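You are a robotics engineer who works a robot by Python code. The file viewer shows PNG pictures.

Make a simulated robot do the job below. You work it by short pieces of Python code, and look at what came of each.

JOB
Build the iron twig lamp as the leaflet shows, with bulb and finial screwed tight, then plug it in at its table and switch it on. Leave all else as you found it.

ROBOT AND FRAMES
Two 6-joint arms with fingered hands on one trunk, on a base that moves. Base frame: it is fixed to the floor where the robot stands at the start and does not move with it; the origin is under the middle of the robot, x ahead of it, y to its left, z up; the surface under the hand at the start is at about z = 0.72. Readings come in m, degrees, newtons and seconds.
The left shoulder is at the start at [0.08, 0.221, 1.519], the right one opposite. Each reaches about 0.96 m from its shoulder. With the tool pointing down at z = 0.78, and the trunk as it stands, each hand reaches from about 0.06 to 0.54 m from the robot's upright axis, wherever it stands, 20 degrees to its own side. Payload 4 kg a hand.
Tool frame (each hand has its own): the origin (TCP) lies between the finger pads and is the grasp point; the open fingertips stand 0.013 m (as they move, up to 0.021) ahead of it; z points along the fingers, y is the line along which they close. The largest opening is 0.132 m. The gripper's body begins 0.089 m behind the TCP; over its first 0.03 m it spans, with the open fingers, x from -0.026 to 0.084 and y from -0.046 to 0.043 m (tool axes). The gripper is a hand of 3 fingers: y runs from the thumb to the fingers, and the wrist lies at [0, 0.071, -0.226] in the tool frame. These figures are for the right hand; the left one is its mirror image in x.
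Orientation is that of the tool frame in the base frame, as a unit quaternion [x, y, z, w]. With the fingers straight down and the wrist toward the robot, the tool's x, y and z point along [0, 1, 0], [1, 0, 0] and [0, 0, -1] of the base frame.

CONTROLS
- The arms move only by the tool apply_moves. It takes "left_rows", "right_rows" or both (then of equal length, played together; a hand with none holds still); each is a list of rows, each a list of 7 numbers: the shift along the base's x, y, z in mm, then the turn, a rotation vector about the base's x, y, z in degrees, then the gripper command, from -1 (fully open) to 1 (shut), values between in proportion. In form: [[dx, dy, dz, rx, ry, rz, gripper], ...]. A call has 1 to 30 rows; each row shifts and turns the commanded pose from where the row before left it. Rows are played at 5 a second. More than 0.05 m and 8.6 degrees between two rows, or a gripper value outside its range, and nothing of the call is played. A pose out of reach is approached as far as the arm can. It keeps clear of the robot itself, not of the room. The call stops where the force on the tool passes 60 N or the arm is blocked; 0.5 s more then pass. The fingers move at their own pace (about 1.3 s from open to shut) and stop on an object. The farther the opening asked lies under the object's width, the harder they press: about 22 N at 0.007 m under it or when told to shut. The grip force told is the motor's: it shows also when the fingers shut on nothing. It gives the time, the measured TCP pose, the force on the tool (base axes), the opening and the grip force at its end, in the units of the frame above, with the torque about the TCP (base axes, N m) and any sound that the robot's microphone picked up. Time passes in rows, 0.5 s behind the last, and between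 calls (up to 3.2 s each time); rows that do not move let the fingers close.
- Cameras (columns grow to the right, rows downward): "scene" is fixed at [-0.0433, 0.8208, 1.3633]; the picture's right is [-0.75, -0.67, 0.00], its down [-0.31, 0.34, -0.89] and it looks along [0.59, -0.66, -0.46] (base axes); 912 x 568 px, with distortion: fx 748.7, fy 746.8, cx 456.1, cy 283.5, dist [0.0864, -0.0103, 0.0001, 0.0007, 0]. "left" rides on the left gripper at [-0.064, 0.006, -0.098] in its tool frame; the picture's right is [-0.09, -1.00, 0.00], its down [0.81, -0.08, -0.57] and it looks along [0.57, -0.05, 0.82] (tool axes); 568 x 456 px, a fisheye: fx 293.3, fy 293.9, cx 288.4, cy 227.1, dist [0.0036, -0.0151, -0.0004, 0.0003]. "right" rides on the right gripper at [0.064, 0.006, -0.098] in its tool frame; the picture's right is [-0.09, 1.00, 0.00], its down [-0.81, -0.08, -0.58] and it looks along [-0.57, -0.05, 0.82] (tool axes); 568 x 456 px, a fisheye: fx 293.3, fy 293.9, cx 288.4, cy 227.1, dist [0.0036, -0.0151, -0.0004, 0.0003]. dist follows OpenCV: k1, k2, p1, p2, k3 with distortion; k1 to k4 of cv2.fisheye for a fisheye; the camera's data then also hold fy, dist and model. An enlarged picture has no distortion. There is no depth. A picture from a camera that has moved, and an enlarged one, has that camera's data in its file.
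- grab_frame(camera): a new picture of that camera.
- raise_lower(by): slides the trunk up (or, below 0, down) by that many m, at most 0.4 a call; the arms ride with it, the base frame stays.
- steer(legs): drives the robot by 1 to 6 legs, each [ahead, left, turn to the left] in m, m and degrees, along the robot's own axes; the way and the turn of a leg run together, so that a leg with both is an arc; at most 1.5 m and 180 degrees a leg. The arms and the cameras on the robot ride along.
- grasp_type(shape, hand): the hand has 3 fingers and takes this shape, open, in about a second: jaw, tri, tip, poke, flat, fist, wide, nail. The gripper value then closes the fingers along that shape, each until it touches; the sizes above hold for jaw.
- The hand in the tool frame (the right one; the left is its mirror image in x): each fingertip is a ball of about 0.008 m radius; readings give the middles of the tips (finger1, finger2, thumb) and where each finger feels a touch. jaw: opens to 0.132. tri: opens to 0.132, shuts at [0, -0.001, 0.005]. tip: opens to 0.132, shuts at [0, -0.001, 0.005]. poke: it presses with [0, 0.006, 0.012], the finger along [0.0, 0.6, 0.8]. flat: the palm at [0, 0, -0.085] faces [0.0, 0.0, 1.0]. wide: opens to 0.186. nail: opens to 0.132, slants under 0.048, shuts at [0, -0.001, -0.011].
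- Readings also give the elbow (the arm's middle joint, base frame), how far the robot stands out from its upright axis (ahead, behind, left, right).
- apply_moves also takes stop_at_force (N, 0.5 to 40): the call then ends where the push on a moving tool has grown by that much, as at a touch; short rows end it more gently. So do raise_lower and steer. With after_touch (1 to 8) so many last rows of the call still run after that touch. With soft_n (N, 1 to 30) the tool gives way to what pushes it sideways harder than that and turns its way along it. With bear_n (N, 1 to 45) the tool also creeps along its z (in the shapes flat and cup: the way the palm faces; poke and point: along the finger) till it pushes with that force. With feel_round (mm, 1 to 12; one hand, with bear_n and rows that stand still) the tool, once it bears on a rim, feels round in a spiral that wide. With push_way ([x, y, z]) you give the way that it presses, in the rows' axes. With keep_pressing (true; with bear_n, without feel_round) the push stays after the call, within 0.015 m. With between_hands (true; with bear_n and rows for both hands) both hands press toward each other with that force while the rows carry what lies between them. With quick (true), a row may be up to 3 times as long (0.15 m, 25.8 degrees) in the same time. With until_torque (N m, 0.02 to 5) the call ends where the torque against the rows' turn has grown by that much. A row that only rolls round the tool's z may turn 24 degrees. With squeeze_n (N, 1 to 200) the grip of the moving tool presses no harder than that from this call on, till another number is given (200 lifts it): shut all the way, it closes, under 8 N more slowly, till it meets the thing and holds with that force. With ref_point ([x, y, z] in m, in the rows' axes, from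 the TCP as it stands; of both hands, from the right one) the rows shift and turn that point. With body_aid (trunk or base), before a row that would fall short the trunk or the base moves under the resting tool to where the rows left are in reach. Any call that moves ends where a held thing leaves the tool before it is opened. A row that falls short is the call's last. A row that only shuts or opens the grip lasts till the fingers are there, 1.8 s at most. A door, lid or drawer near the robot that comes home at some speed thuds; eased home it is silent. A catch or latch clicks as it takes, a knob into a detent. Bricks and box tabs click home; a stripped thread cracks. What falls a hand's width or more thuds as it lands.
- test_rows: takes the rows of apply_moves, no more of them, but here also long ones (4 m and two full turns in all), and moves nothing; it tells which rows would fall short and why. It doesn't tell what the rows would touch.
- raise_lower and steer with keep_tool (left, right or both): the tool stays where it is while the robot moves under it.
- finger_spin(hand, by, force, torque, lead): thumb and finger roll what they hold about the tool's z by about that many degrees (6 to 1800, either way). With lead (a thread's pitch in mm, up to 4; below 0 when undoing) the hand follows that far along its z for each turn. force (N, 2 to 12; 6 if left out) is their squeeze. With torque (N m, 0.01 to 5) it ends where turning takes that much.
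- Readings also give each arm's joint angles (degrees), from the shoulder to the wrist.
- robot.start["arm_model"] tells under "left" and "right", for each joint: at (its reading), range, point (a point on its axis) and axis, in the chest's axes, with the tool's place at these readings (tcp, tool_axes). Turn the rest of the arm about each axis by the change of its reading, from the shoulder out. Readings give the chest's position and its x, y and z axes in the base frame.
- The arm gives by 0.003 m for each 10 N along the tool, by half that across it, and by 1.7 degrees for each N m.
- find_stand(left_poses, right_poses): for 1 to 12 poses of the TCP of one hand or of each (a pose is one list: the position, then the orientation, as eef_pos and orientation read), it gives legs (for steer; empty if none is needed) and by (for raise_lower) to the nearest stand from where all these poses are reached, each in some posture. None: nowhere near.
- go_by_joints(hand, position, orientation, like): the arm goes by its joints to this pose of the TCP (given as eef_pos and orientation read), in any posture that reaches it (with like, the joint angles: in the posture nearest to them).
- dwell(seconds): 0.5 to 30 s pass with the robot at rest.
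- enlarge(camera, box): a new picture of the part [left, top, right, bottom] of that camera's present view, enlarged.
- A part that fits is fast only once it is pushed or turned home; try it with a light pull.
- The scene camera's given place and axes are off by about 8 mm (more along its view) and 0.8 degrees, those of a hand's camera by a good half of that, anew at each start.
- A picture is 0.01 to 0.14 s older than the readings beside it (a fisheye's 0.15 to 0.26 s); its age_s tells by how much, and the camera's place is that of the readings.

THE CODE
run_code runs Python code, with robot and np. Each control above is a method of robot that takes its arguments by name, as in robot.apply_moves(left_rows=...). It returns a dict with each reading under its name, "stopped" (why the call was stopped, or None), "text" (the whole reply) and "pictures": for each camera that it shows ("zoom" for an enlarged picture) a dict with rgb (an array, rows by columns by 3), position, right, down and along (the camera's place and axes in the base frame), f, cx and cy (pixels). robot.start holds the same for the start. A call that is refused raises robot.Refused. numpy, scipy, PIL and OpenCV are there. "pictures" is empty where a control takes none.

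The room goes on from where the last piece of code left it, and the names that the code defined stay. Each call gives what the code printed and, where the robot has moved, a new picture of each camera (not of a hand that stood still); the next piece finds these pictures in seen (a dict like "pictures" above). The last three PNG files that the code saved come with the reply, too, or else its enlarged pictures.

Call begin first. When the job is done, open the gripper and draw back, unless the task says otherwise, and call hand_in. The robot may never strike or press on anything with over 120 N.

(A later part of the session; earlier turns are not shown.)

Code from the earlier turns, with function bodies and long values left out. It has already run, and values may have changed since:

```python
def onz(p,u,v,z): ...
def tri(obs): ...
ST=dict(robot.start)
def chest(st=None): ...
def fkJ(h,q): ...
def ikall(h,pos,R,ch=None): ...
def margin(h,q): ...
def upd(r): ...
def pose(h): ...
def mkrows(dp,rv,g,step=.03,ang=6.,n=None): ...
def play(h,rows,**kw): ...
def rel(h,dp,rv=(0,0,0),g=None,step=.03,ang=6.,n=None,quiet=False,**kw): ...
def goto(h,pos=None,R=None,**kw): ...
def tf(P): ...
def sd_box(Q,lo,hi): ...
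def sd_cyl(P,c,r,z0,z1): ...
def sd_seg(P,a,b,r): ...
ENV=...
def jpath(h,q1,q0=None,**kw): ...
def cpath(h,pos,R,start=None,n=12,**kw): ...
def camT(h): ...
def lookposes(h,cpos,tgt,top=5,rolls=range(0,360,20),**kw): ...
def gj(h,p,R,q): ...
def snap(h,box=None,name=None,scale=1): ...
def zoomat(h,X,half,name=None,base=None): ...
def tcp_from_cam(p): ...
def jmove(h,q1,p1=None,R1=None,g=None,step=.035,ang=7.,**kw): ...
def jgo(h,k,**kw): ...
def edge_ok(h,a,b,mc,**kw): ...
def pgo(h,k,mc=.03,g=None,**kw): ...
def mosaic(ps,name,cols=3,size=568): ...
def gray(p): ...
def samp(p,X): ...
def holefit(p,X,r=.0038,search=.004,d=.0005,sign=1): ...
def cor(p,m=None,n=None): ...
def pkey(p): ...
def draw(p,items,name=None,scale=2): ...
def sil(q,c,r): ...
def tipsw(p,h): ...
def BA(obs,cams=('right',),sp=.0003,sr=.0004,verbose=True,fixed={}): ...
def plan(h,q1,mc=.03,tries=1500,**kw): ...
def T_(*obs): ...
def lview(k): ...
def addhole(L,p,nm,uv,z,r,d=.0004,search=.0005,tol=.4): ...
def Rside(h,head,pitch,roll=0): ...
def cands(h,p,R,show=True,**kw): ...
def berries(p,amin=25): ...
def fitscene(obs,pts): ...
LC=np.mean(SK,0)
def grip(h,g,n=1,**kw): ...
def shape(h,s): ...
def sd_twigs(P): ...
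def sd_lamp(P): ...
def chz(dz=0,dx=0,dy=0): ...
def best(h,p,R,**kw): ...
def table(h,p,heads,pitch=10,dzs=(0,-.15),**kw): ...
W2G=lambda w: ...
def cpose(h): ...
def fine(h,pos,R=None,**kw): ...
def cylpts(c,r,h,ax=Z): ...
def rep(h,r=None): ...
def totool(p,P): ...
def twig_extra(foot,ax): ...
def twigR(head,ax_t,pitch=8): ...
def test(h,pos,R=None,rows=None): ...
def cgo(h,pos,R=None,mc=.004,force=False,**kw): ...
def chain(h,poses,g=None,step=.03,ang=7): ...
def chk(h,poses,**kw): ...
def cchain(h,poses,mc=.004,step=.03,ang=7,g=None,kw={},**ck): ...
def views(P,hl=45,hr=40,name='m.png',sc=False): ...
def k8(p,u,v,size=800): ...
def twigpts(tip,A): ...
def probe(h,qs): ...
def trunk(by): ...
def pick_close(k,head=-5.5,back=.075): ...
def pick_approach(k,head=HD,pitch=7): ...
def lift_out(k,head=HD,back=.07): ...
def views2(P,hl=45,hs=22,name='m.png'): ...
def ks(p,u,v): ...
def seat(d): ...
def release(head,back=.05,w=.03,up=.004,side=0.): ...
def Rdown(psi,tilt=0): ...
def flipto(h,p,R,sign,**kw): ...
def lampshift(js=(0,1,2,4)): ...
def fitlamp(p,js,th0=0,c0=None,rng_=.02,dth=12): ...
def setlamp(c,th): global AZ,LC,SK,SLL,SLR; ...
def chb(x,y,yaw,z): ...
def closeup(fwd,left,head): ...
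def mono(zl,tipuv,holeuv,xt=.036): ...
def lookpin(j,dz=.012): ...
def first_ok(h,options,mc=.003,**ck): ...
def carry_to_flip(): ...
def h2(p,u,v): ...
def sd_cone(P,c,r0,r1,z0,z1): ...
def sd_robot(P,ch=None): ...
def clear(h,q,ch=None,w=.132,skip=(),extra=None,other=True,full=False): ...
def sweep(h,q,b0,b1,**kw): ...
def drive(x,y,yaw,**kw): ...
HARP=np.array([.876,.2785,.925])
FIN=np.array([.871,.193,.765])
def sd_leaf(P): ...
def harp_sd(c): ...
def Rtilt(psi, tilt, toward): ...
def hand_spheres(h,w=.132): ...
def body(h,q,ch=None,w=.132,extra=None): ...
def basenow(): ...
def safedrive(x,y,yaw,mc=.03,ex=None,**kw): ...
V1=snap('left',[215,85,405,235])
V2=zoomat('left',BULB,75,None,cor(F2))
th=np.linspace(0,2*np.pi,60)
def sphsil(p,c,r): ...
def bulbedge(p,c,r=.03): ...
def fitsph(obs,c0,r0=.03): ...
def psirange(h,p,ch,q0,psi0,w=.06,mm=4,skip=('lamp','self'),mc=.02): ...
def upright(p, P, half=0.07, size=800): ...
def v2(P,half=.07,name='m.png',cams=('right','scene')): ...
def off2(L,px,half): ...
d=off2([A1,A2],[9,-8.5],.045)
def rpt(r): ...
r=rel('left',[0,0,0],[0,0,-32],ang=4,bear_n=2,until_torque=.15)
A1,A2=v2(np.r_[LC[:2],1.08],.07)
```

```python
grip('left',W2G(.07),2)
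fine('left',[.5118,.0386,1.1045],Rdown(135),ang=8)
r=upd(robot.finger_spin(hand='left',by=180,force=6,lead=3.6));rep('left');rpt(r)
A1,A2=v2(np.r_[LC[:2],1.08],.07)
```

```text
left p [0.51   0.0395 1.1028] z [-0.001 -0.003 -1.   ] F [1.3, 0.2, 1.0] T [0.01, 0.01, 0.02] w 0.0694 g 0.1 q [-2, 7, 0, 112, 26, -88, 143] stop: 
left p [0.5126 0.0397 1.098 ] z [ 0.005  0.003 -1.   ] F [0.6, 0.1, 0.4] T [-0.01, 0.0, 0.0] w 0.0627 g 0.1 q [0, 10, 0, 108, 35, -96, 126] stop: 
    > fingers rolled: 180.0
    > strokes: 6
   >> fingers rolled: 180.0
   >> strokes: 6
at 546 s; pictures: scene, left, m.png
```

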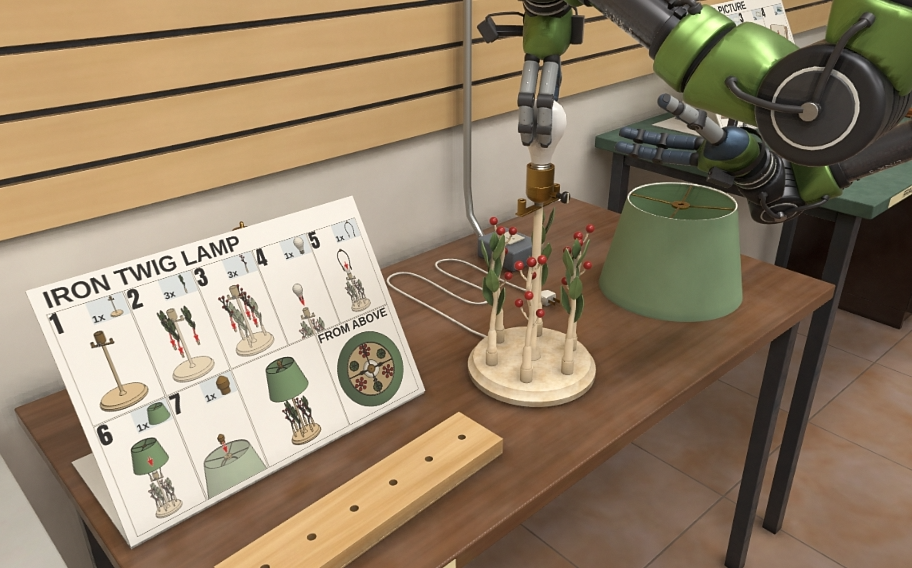

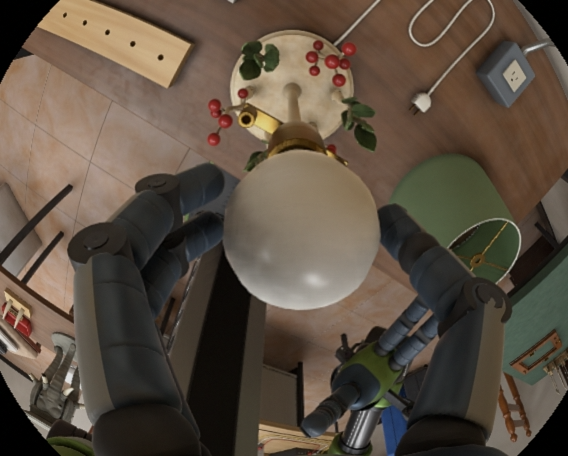

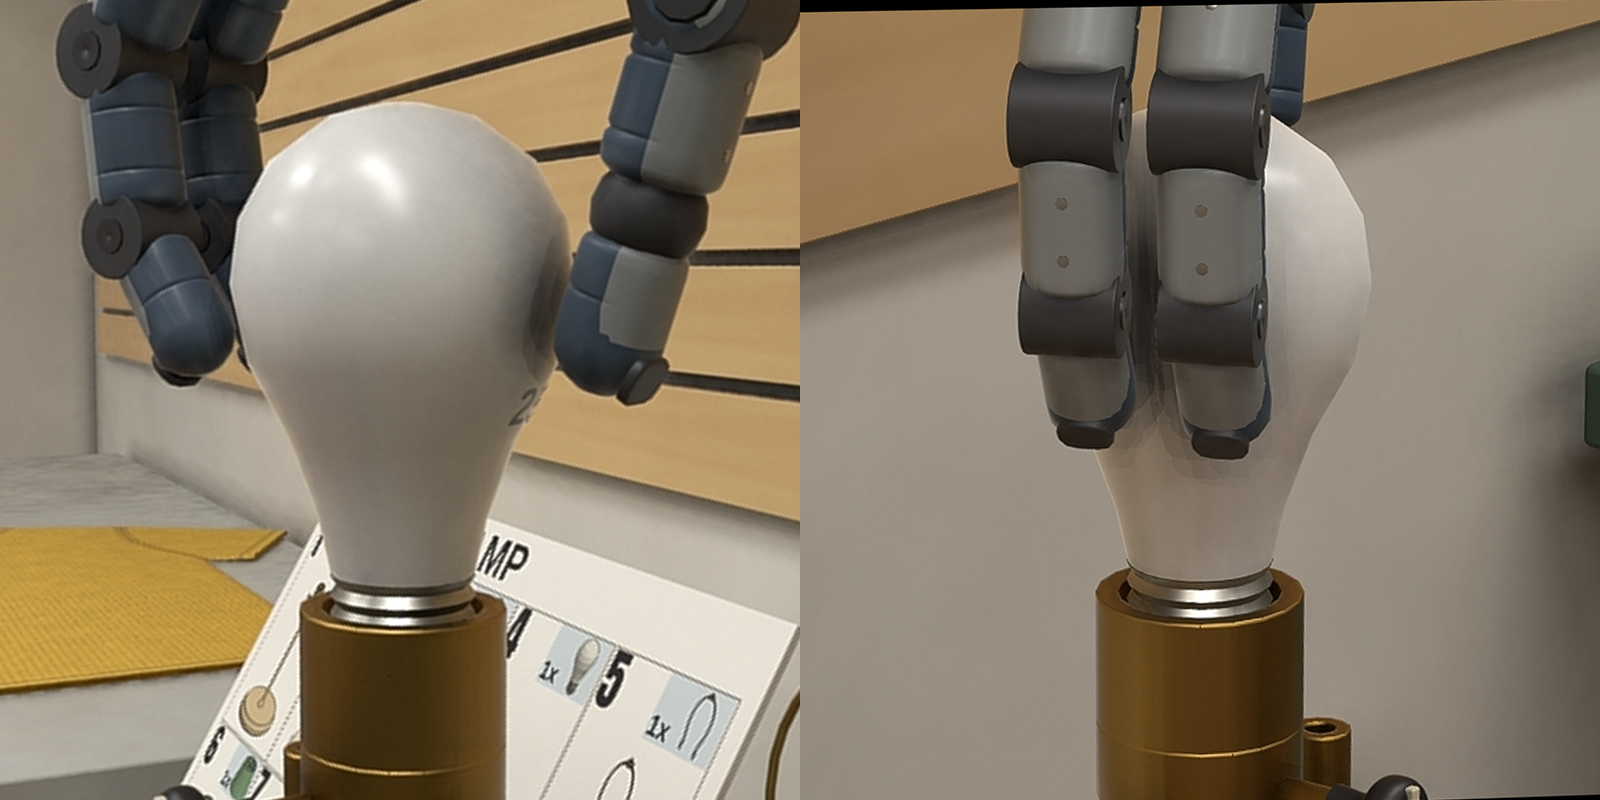

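```python
BC=np.array([.5125,.039,1.1045-.002])  # TCP for gripping the bulb now
TURN=0
def psi_now(h='left'):
    y=pose(h)[1][:,1];return np.degrees(np.arctan2(y[1],y[0]))
def stroke(ut=.15,a=65,sq=8,psi=155,ang=5):
    global BC,TURN
    grip('left',W2G(.072),1)
    fine('left',BC,Rdown(psi),ang=8,quiet=True)
    grip('left',1,1,squeeze_n=sq);p0=psi_now();F0=ST['left_contact_force']
    r=rel('left',[0,0,-a/360*.0036],[0,0,-a],ang=ang,until_torque=ut,quiet=True)
    d=p0-psi_now();TURN+=d;BC[2]-=d/360*.0036
    print('turned',round(d,1),'tot',round(TURN),'F0',F0,'F',ST['left_contact_force'],'T',ST['left_torque'],'p',ST['left_eef_pos'],'w',ST['left_width'],r['stopped']);rpt(r)
    return r
for i in range(4):
    r=stroke()
    if r['stopped']:break
A1,A2=v2(np.r_[LC[:2],1.08],.07)
```

```text
turned 65.0 tot 65 F0 [1.0, 0.1, -0.6] F [1.6, 0.6, 0.1] T [0.12, -0.02, 0.01] p [0.5126, 0.04, 1.0988] w 0.049 None
   >> left joints allow a turn about the tool's z of: [0.0, -70.0]
turned 64.9 tot 130 F0 [-0.1, 0.1, 0.5] F [4.2, 1.5, 0.3] T [0.03, -0.07, 0.01] p [0.5127, 0.0409, 1.1017] w 0.0501 None
   >> left joints allow a turn about the tool's z of: [0.0, -70.0]
turned 65.1 tot 195 F0 [1.4, -0.8, 0.0] F [1.0, 3.8, 0.5] T [0.06, -0.03, 0.0] p [0.5114, 0.0412, 1.0998] w 0.0495 None
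   >> left joints allow a turn about the tool's z of: [0.0, -70.0]
turned 65.1 tot 260 F0 [0.0, 0.1, -0.3] F [-1.0, 0.7, -0.1] T [0.02, 0.01, 0.01] p [0.5122, 0.0403, 1.0974] w 0.0496 None
   >> left joints allow a turn about the tool's z of: [10.0, -70.0]
at 579 s; pictures: scene, left, m.png
```

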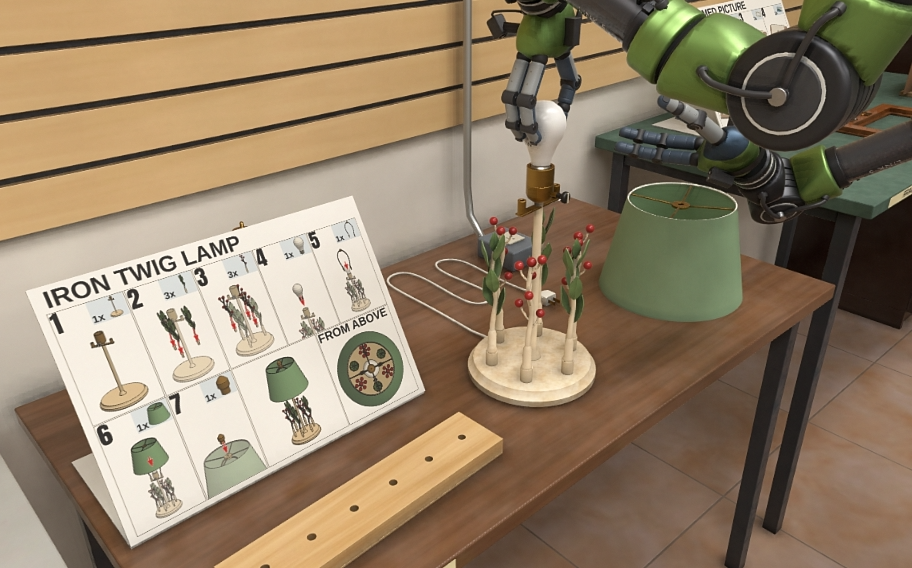

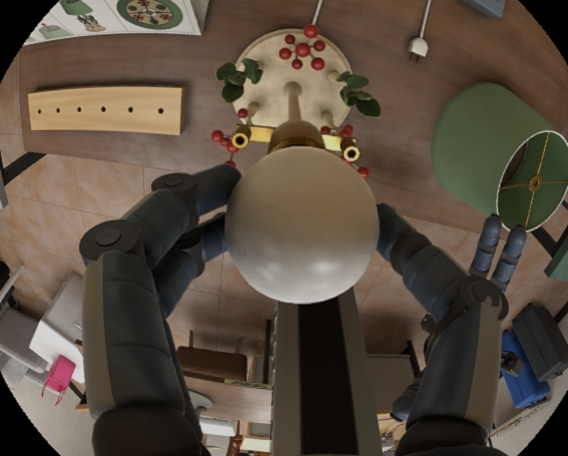

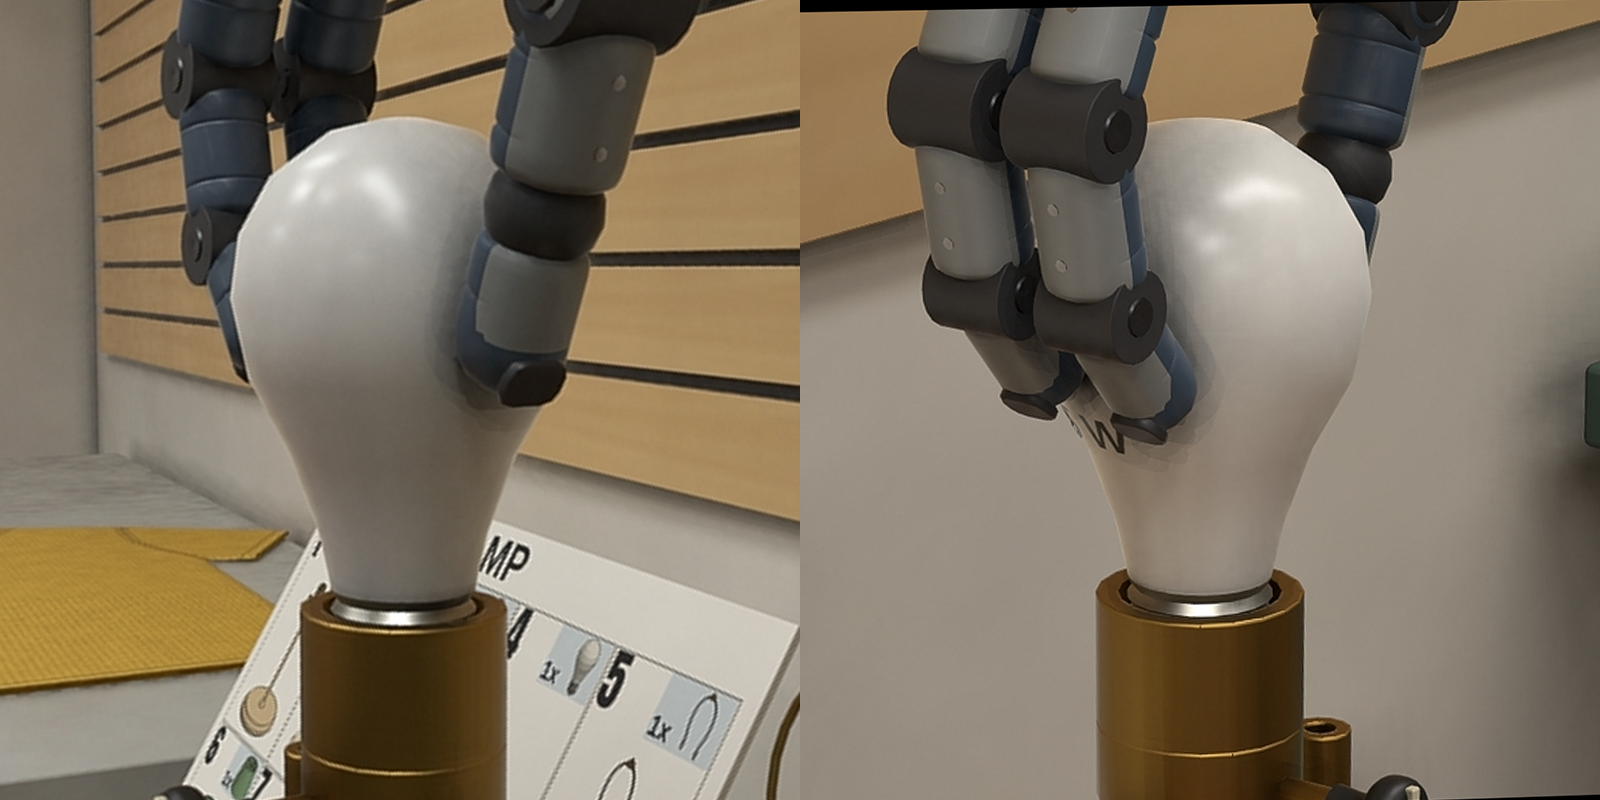

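```python
for i in range(5):
    r=stroke(a=55,psi=150,ang=4)
    if r['stopped'] or ST['left_torque'][2]>.1:break
A1,A2=v2(np.r_[LC[:2],1.08],.07)
```

```text
turned 54.5 tot 315 F0 [-0.4, -0.4, 0.2] F [-3.9, -0.9, -1.3] T [0.01, 0.01, 0.11] p [0.5123, 0.0383, 1.0963] w 0.0487 None
   >> left joints allow a turn about the tool's z of: [10.0, -70.0]
at 587 s; pictures: scene, left, m.png
```

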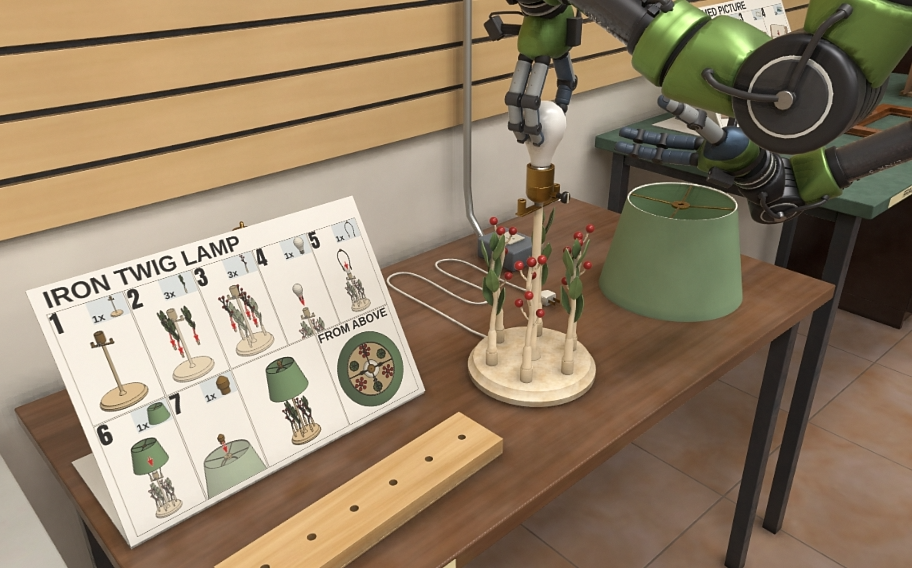

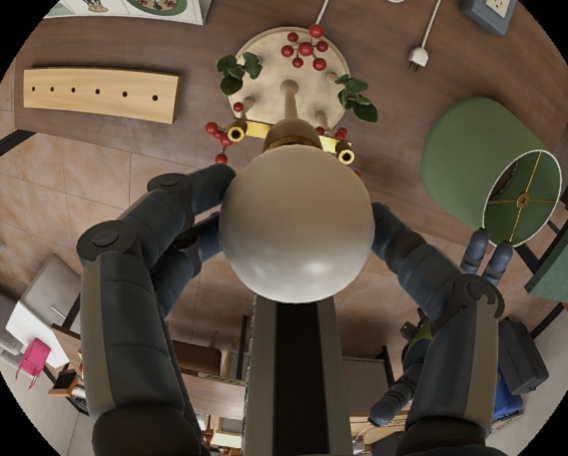

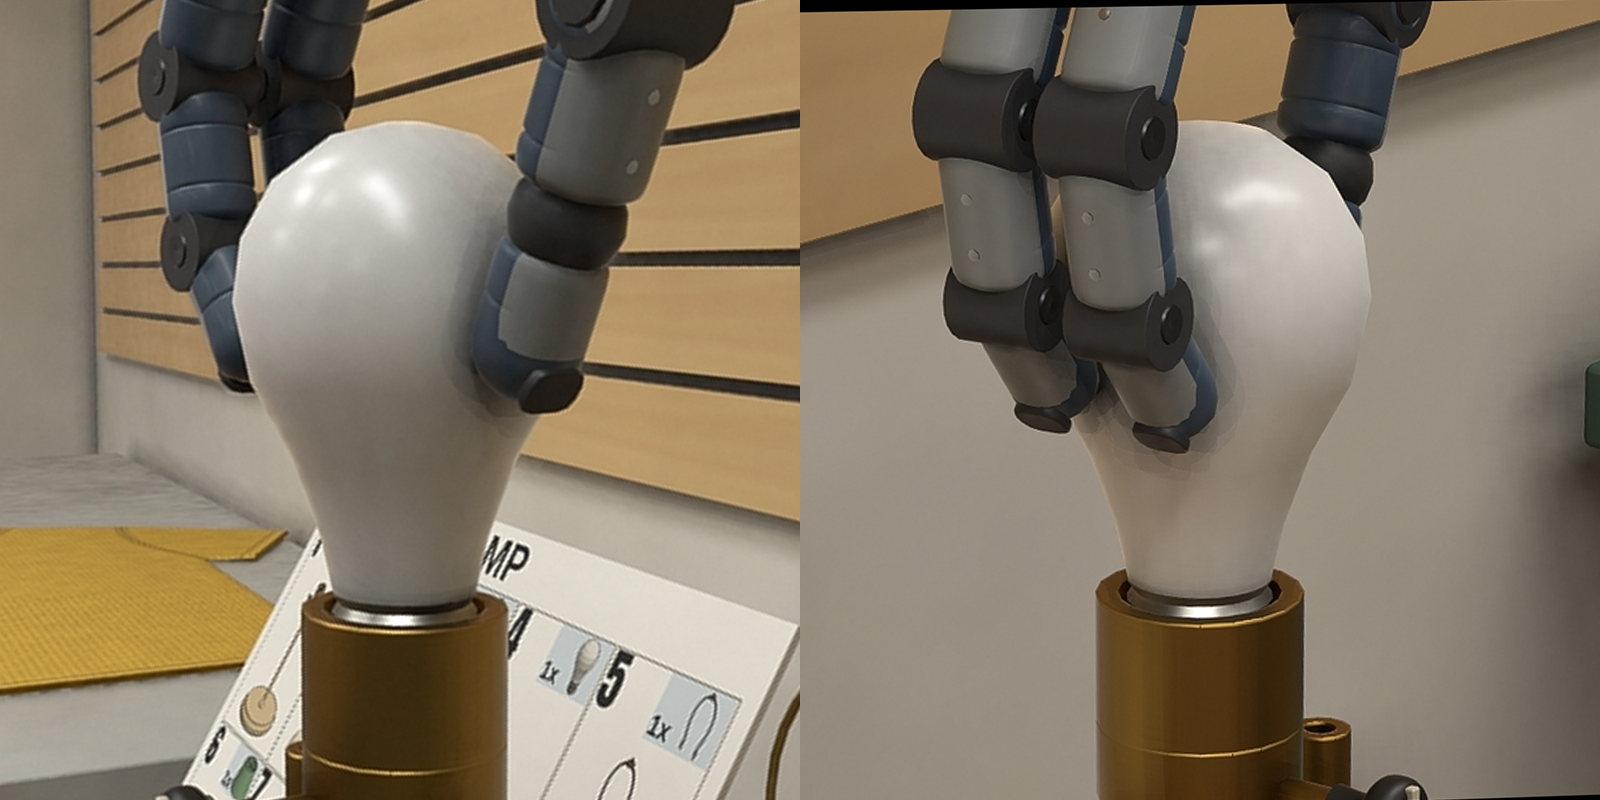

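```python
grip('left',W2G(.072),1)
fine('left',BC+[0,0,.001],Rdown(140),ang=8,quiet=True)
grip('left',1,1,squeeze_n=12);p0=psi_now();rep('left')
for i in range(10):
    r=rel('left',[0,0,0],[0,0,-3],ang=1.5,quiet=True)
    print(round(p0-psi_now(),1),ST['left_contact_force'],ST['left_torque'],ST['left_width'],r['stopped']);rpt(r)
    if ST['left_torque'][2]>.27:break
A1,A2=v2(np.r_[LC[:2],1.08],.07)
```

```text
left p [0.5129 0.0392 1.1008] z [-0.001  0.002 -1.   ] F [0.4, 0.0, -0.1] T [0.04, 0.0, 0.05] w 0.0514 g 12.3 q [-3, 7, 0, 112, 23, -86, 148] stop: 
    > left_touch: [[-0.0096, 0.0285, 0.003], [0.0086, 0.0285, 0.0038], [0.001, -0.0291, 0.0023]]
2.8 [0.5, -0.6, -0.4] [0.05, 0.03, 0.09] 0.0509 None
   >> left joints allow a turn about the tool's z of: [50.0, -20.0]
5.9 [0.3, -0.5, 0.7] [0.02, 0.02, 0.11] 0.0509 None
   >> left joints allow a turn about the tool's z of: [50.0, -30.0]
8.8 [1.3, -1.0, -0.5] [0.03, 0.02, 0.11] 0.0509 None
   >> left joints allow a turn about the tool's z of: [50.0, -30.0]
11.5 [1.2, -1.0, -0.3] [0.05, 0.06, 0.11] 0.0509 None
   >> left joints allow a turn about the tool's z of: [40.0, -30.0]
14.5 [-1.6, -2.4, 0.6] [0.05, 0.03, 0.1] 0.0509 None
   >> left joints allow a turn about the tool's z of: [40.0, -40.0]
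17.4 [0.1, -1.1, -1.6] [0.08, 0.05, 0.29] 0.0511 None
   >> left joints allow a turn about the tool's z of: [40.0, -40.0]
at 598 s; pictures: scene, left, m.png
```

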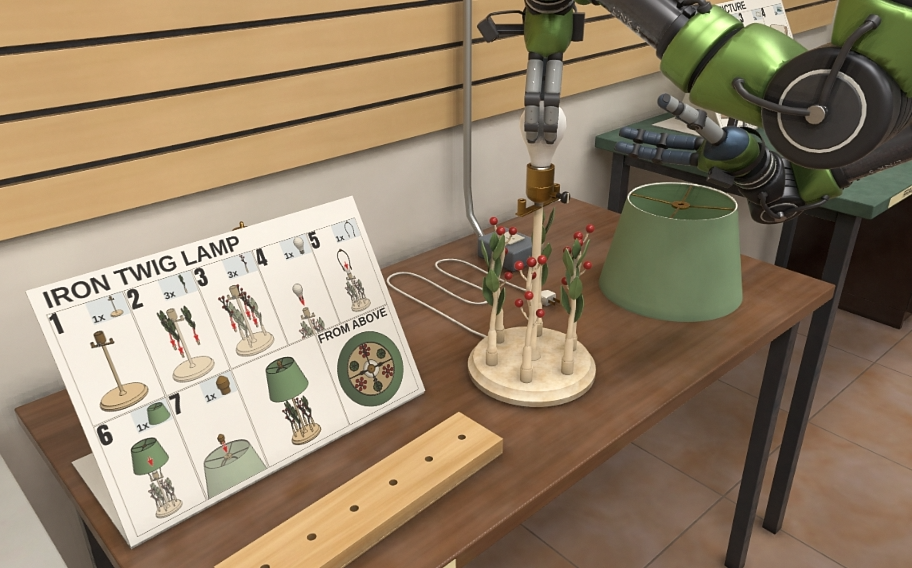

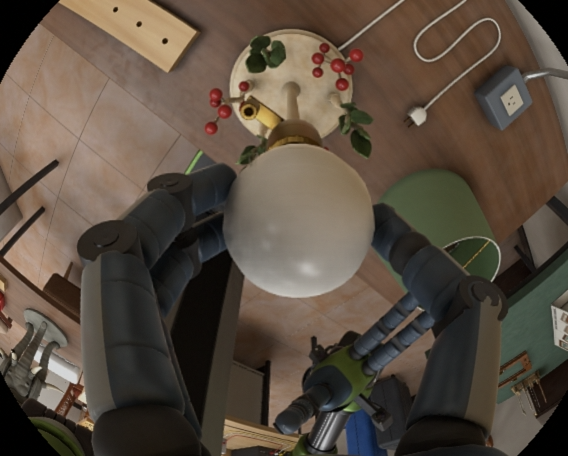

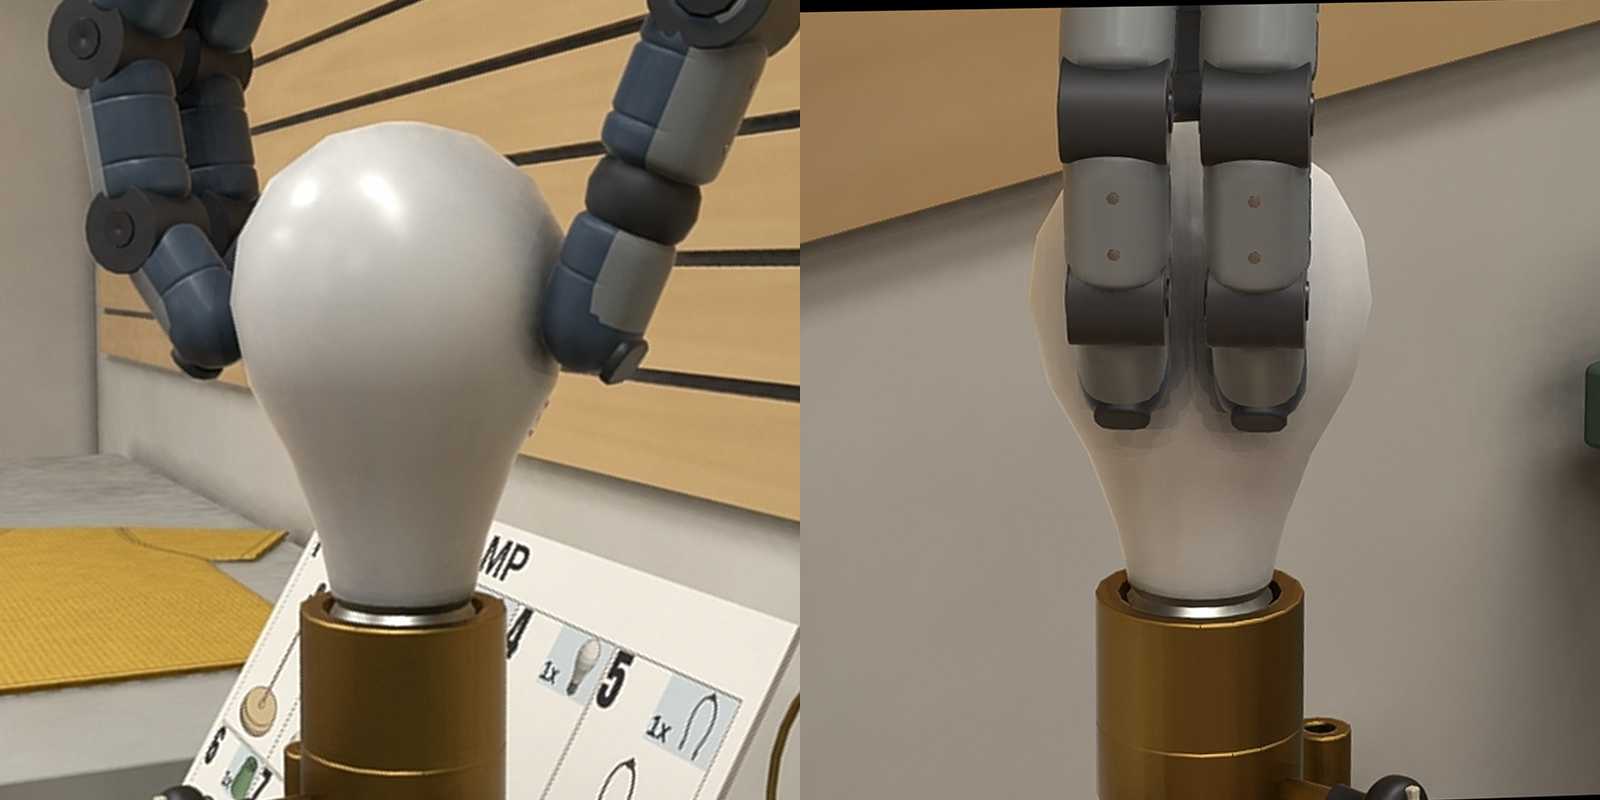

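```python
r=rel('left',[0,0,0],[0,0,-1.5],ang=.75,quiet=True)
print(round(p0-psi_now(),1),ST['left_contact_force'],ST['left_torque'],ST['left_width'],r['stopped']);rpt(r)
r=upd(robot.dwell(seconds=.6));print(ST['left_torque'],ST.get('left_mean force'));rpt(r)
r=rel('left',[0,0,0],[0,0,2],ang=1,quiet=True);print(ST['left_torque'])
grip('left',W2G(.09),2)
rel('left',[0,0,.075],step=.02)
BULBL=np.r_[LC[:2],1.0975]
A1,A2=v2(np.r_[LC[:2],1.06],.09)
```

```text
18.7 [-0.8, -2.3, -0.3] [0.08, 0.07, 0.39] 0.0511 None
   >> left joints allow a turn about the tool's z of: [30.0, -40.0]
[0.09, 0.09, 0.42] [-1.18, -2.51, -0.94]
[0.03, -0.02, 0.12]
left p [0.5097 0.0398 1.1765] z [ 0.001  0.002 -1.   ] F [0.8, -0.1, -0.1] T [-0.02, 0.01, -0.01] w 0.09 g 0.1 q [-1, 14, 0, 116, 33, -103, 139] stop:
at 603 s; pictures: scene, left, m.png
```

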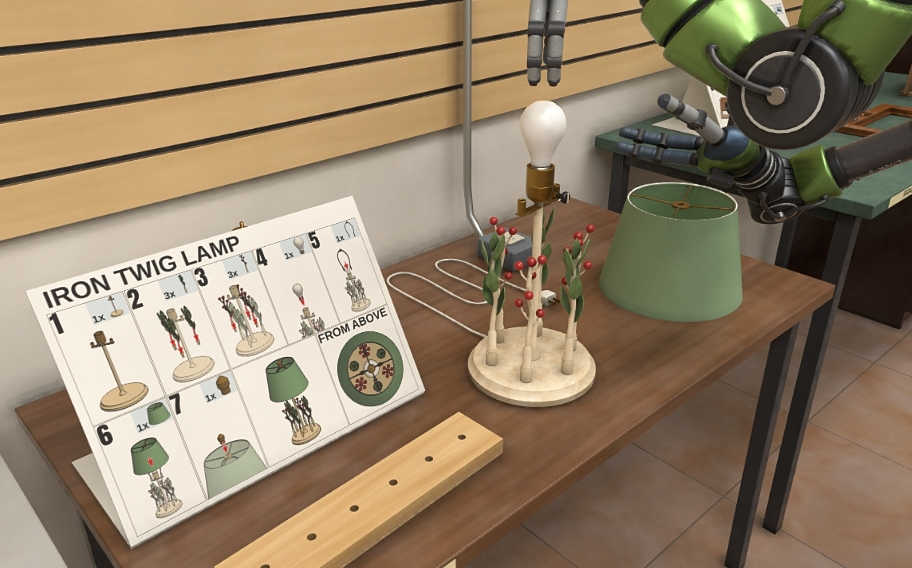

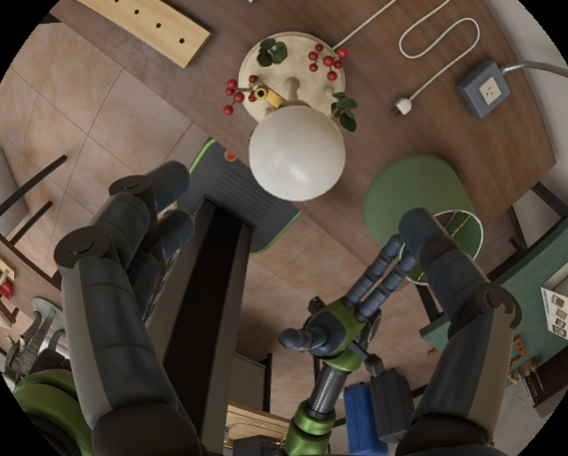

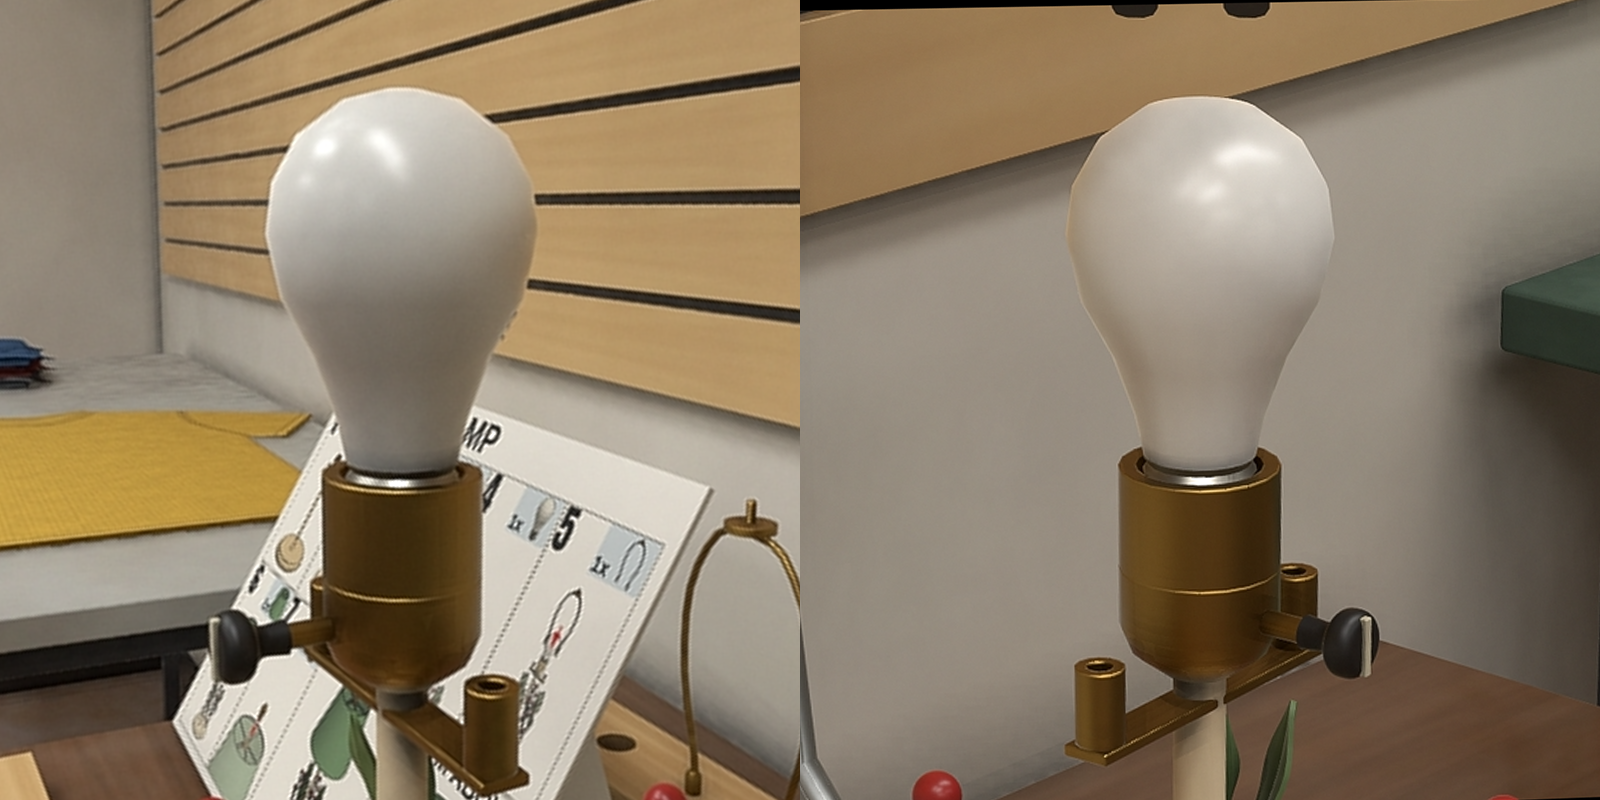

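```python
ENV['lbulb']=lambda P:np.minimum(np.linalg.norm(P-BULBL,axis=1)-.03,sd_cyl(P,LC,.018,1.04,1.09))
print(HARP,FIN)
b=cor(snap('right'))
H1=zoomat('right',HARP,22,None,b);H2=zoomat('right',HARP-[0,0,.09],70,None,b);H3=zoomat('right',[.873,.215,.755],26,None,b)
U1,U2,U3=upright(H1,HARP,.035),upright(H2,HARP-[0,0,.09],.125),upright(H3,[.873,.215,.755],.045)
mosaic([U1,U2,U3],'m.png',3,660)
```

```text
[0.876  0.2785 0.925 ] [0.871 0.193 0.765]
at 603 s; pictures: m.png
```

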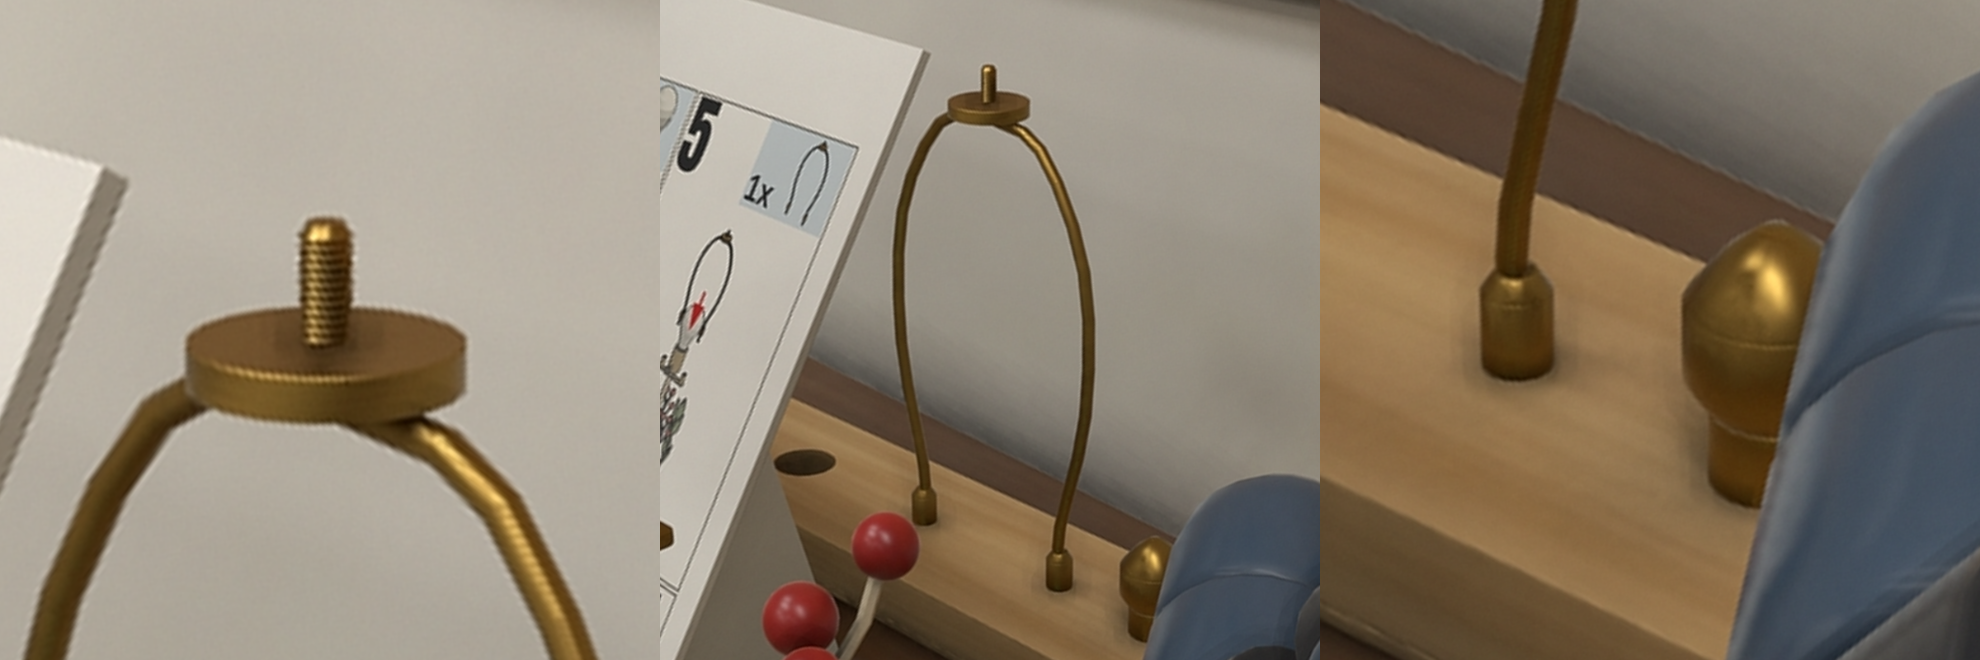

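```python
def kv(p,u,v,size=660):
    s=p['rgb'].shape[0]/size;return (p,(u+.5)*s-.5,(v+.5)*s-.5)
print('disc top',T_(kv(U1,326,342),k8(V1,605,427)))
print('near ferrule top',T_(kv(U3,197,275),k8(V1,494,514)))
print('far ferrule top',T_(kv(U2,265,490),k8(V1,341,434),k8(V2,645,688)))
print('near ferrule base',onz(cor(U3),*kv(U3,197,365)[1:],.742) if True else '')
q0=np.array(ST['left_joint angles'])
HARP=np.array([.8745,.2775,.925])
for b in[(.15,.1,0),(.15,.05,0),(.15,.15,-8),(.12,.1,0),(.15,0,0)]:
    print(b,psirange('left',HARP+[0,0,.002],chb(*b,1.5626),q0,130,skip=('harp',),mc=.01))
print(psirange('left',np.r_[LC[:2],1.225],chest(),q0,140))
print(ENV.keys())
```

```text
disc top (array([0.8724, 0.2752, 0.9251]), [0.4, 0.4])
near ferrule top (array([0.8702, 0.2371, 0.7568]), [0.5, 0.5])
far ferrule top (array([0.8727, 0.3121, 0.7566]), [0.6, 0.2, 0.6])
near ferrule base [0.8714 0.2377 0.742 ]
(0.15, 0.1, 0) None
(0.15, 0.05, 0) None
(0.15, 0.15, -8) ([(115, 'ik', [6, 45, 0, 20, 45, -55, 93]), (165, 'ik', [2, 32, 0, 45, 9, -38, 166])], array([  5.,  38.,   0.,  35.,  38., -50., 113.]))
(0.12, 0.1, 0) None
(0.15, 0, 0) None
([(120, 'lim', [0, 20, 0, 117, 36, -110, 142]), (155, 'lim', [-5, 17, 0, 122, 13, -101, 167])], array([  -3.,   18.,    0.,  121.,   24., -104.,  156.]))
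dict_keys(['table', 'wall', 'leaflet', 'twigs', 'lamp', 'shade', 'outlet', 'harp', 'table2', 'self', 'stand', 'table3', 'plug', 'board', 'lbulb'])
at 603 s; pictures: none, as the robot has not moved
```

```python
HARP=np.array([.8724,.2752,.9251]);ENV['harp']=harp_sd(HARP)
QLOOK=np.array(ST['right_joint angles']);PLOOK=pose('right')
QT=np.array([21,-15,0,141,30,-72,70.])
print(jpath('right',QT));jmove('right',QT)
for b in[(.16,.13,-5),(.16,.18,-8),(.16,.1,0)]:
  for zc in(1.48,1.44):
    print(b,zc,psirange('left',HARP+[0,0,.002],chb(*b,zc),q0,140,skip=('harp',),mc=.01))
cgo('left',[.60,.17,1.19],Rdown(140))
```

```text
(0.087, 'shade')
right p [ 0.4736 -0.4725  1.2441] z [ 0.745 -0.494 -0.448] F [-0.3, -0.4, 1.2] T [0.02, 0.01, 0.0] w 0.1319 g 0.0 q [21, -16, 0, 142, 30, -72, 70] stop: 
(0.16, 0.13, -5) 1.48 ([(100, 'col', [5, 40, 0, 46, 40, -80, 95]), (165, 'ik', [0, 28, 0, 66, 8, -55, 168])], array([  3.,  30.,   0.,  62.,  27., -62., 136.]))
(0.16, 0.13, -5) 1.44 ([(100, 'col', [5, 38, 0, 55, 39, -86, 100]), (160, 'lim', [0, 28, 0, 72, 11, -62, 163])], array([  3.,  30.,   0.,  69.,  25., -68., 139.]))
(0.16, 0.18, -8) 1.48 ([(100, 'col', [4, 37, 0, 50, 39, -79, 99]), (160, 'ik', [-1, 27, 0, 67, 8, -55, 167])], array([  1.,  29.,   0.,  64.,  24., -60., 141.]))
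(0.16, 0.18, -8) 1.44 ([(100, 'col', [4, 36, 0, 58, 39, -85, 104]), (155, 'lim', [-1, 27, 0, 73, 12, -62, 162])], array([  1.,  29.,   0.,  71.,  22., -67., 144.]))
(0.16, 0.1, 0) 1.48 ([(100, 'col', [2, 46, 0, 35, 41, -78, 90]), (165, 'lim', [-3, 31, 0, 60, 10, -53, 165])], array([  0.,  34.,   0.,  56.,  28., -60., 132.]))
(0.16, 0.1, 0) 1.44 ([(100, 'col', [2, 43, 0, 46, 40, -85, 96]), (165, 'ik', [-3, 31, 0, 67, 9, -60, 166])], array([  0.,  34.,   0.,  63.,  27., -67., 136.]))
  check {'ok': True, 'clear': (0.05, 'lbulb'), 'margin': np.float64(12.1), 'jump': 2, 'q': array([ 12.9,  27.1,   0. ,  98.3,  31. , -97.4, 139.3])}
left p [0.601  0.1694 1.1901] z [ 0.002  0.005 -1.   ] F [0.3, -0.3, 0.2] T [-0.04, 0.06, 0.01] w 0.09 g 0.0 q [13, 27, 0, 100, 31, -98, 140] stop:
at 611 s; pictures: scene, right, left
```

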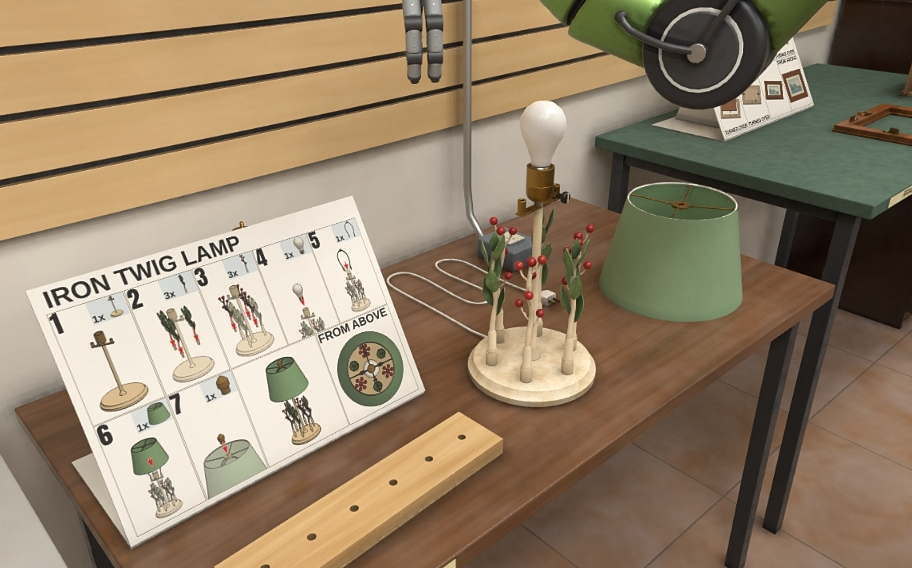

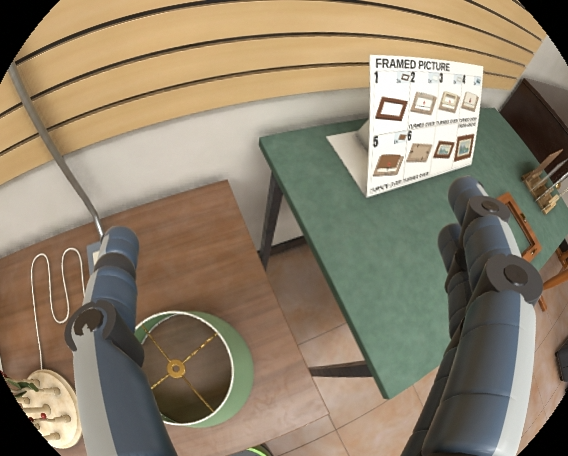

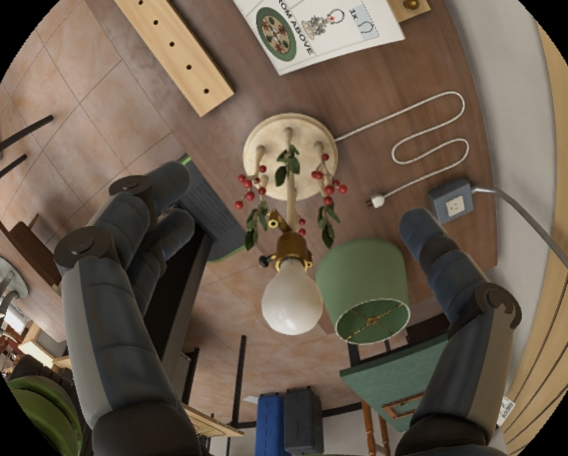

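```python
safedrive(.15,.16,-7)
r=upd(robot.raise_lower(by=-.09));print(ST['chest position'],r['stopped']);rep('left')
print(clear('left',ST['left_joint angles'],full=True),clear('right',ST['right_joint angles'],full=True))
Rh=Rdown(142)
grip('left',W2G(.05),2)
cgo('left',HARP+[0,0,.075],Rh,skip=('harp',))
a=snap('left');G1=zoomat('left',HARP,50,None,cor(a))
draw(G1,[(cor(G1),HARP+.015*np.c_[np.cos(th),np.sin(th),0*th],(255,0,0))],'m.png',1.5)
```

```text
left (0.117, 'wall')
right (0.23, 'lbulb')
drive None [0.1693, 0.1464, -6.9] [0.1712, 0.1468, 1.5634]
[0.1729, 0.1478, 1.4732] None
left p [0.8246 0.3595 1.1004] z [ 0.004  0.006 -1.   ] F [0.2, 0.0, 0.2] T [0.01, -0.04, 0.0] w 0.09 g 0.0 q [13, 27, 0, 100, 31, -98, 139] stop: 
{} {}
  check {'ok': True, 'clear': (0.034, 'wall'), 'margin': np.float64(19.7), 'jump': 2, 'q': array([  2.7,  27.6,   0. ,  79.9,  21.9, -73.8, 146.4])}
left p [0.8743 0.2727 0.9995] z [-0.002  0.004 -1.   ] F [-0.2, -1.0, 1.2] T [0.02, -0.02, -0.02] w 0.0503 g 0.1 q [2, 27, 0, 81, 22, -74, 146] stop:
at 619 s; pictures: scene, right, left, m.png
```

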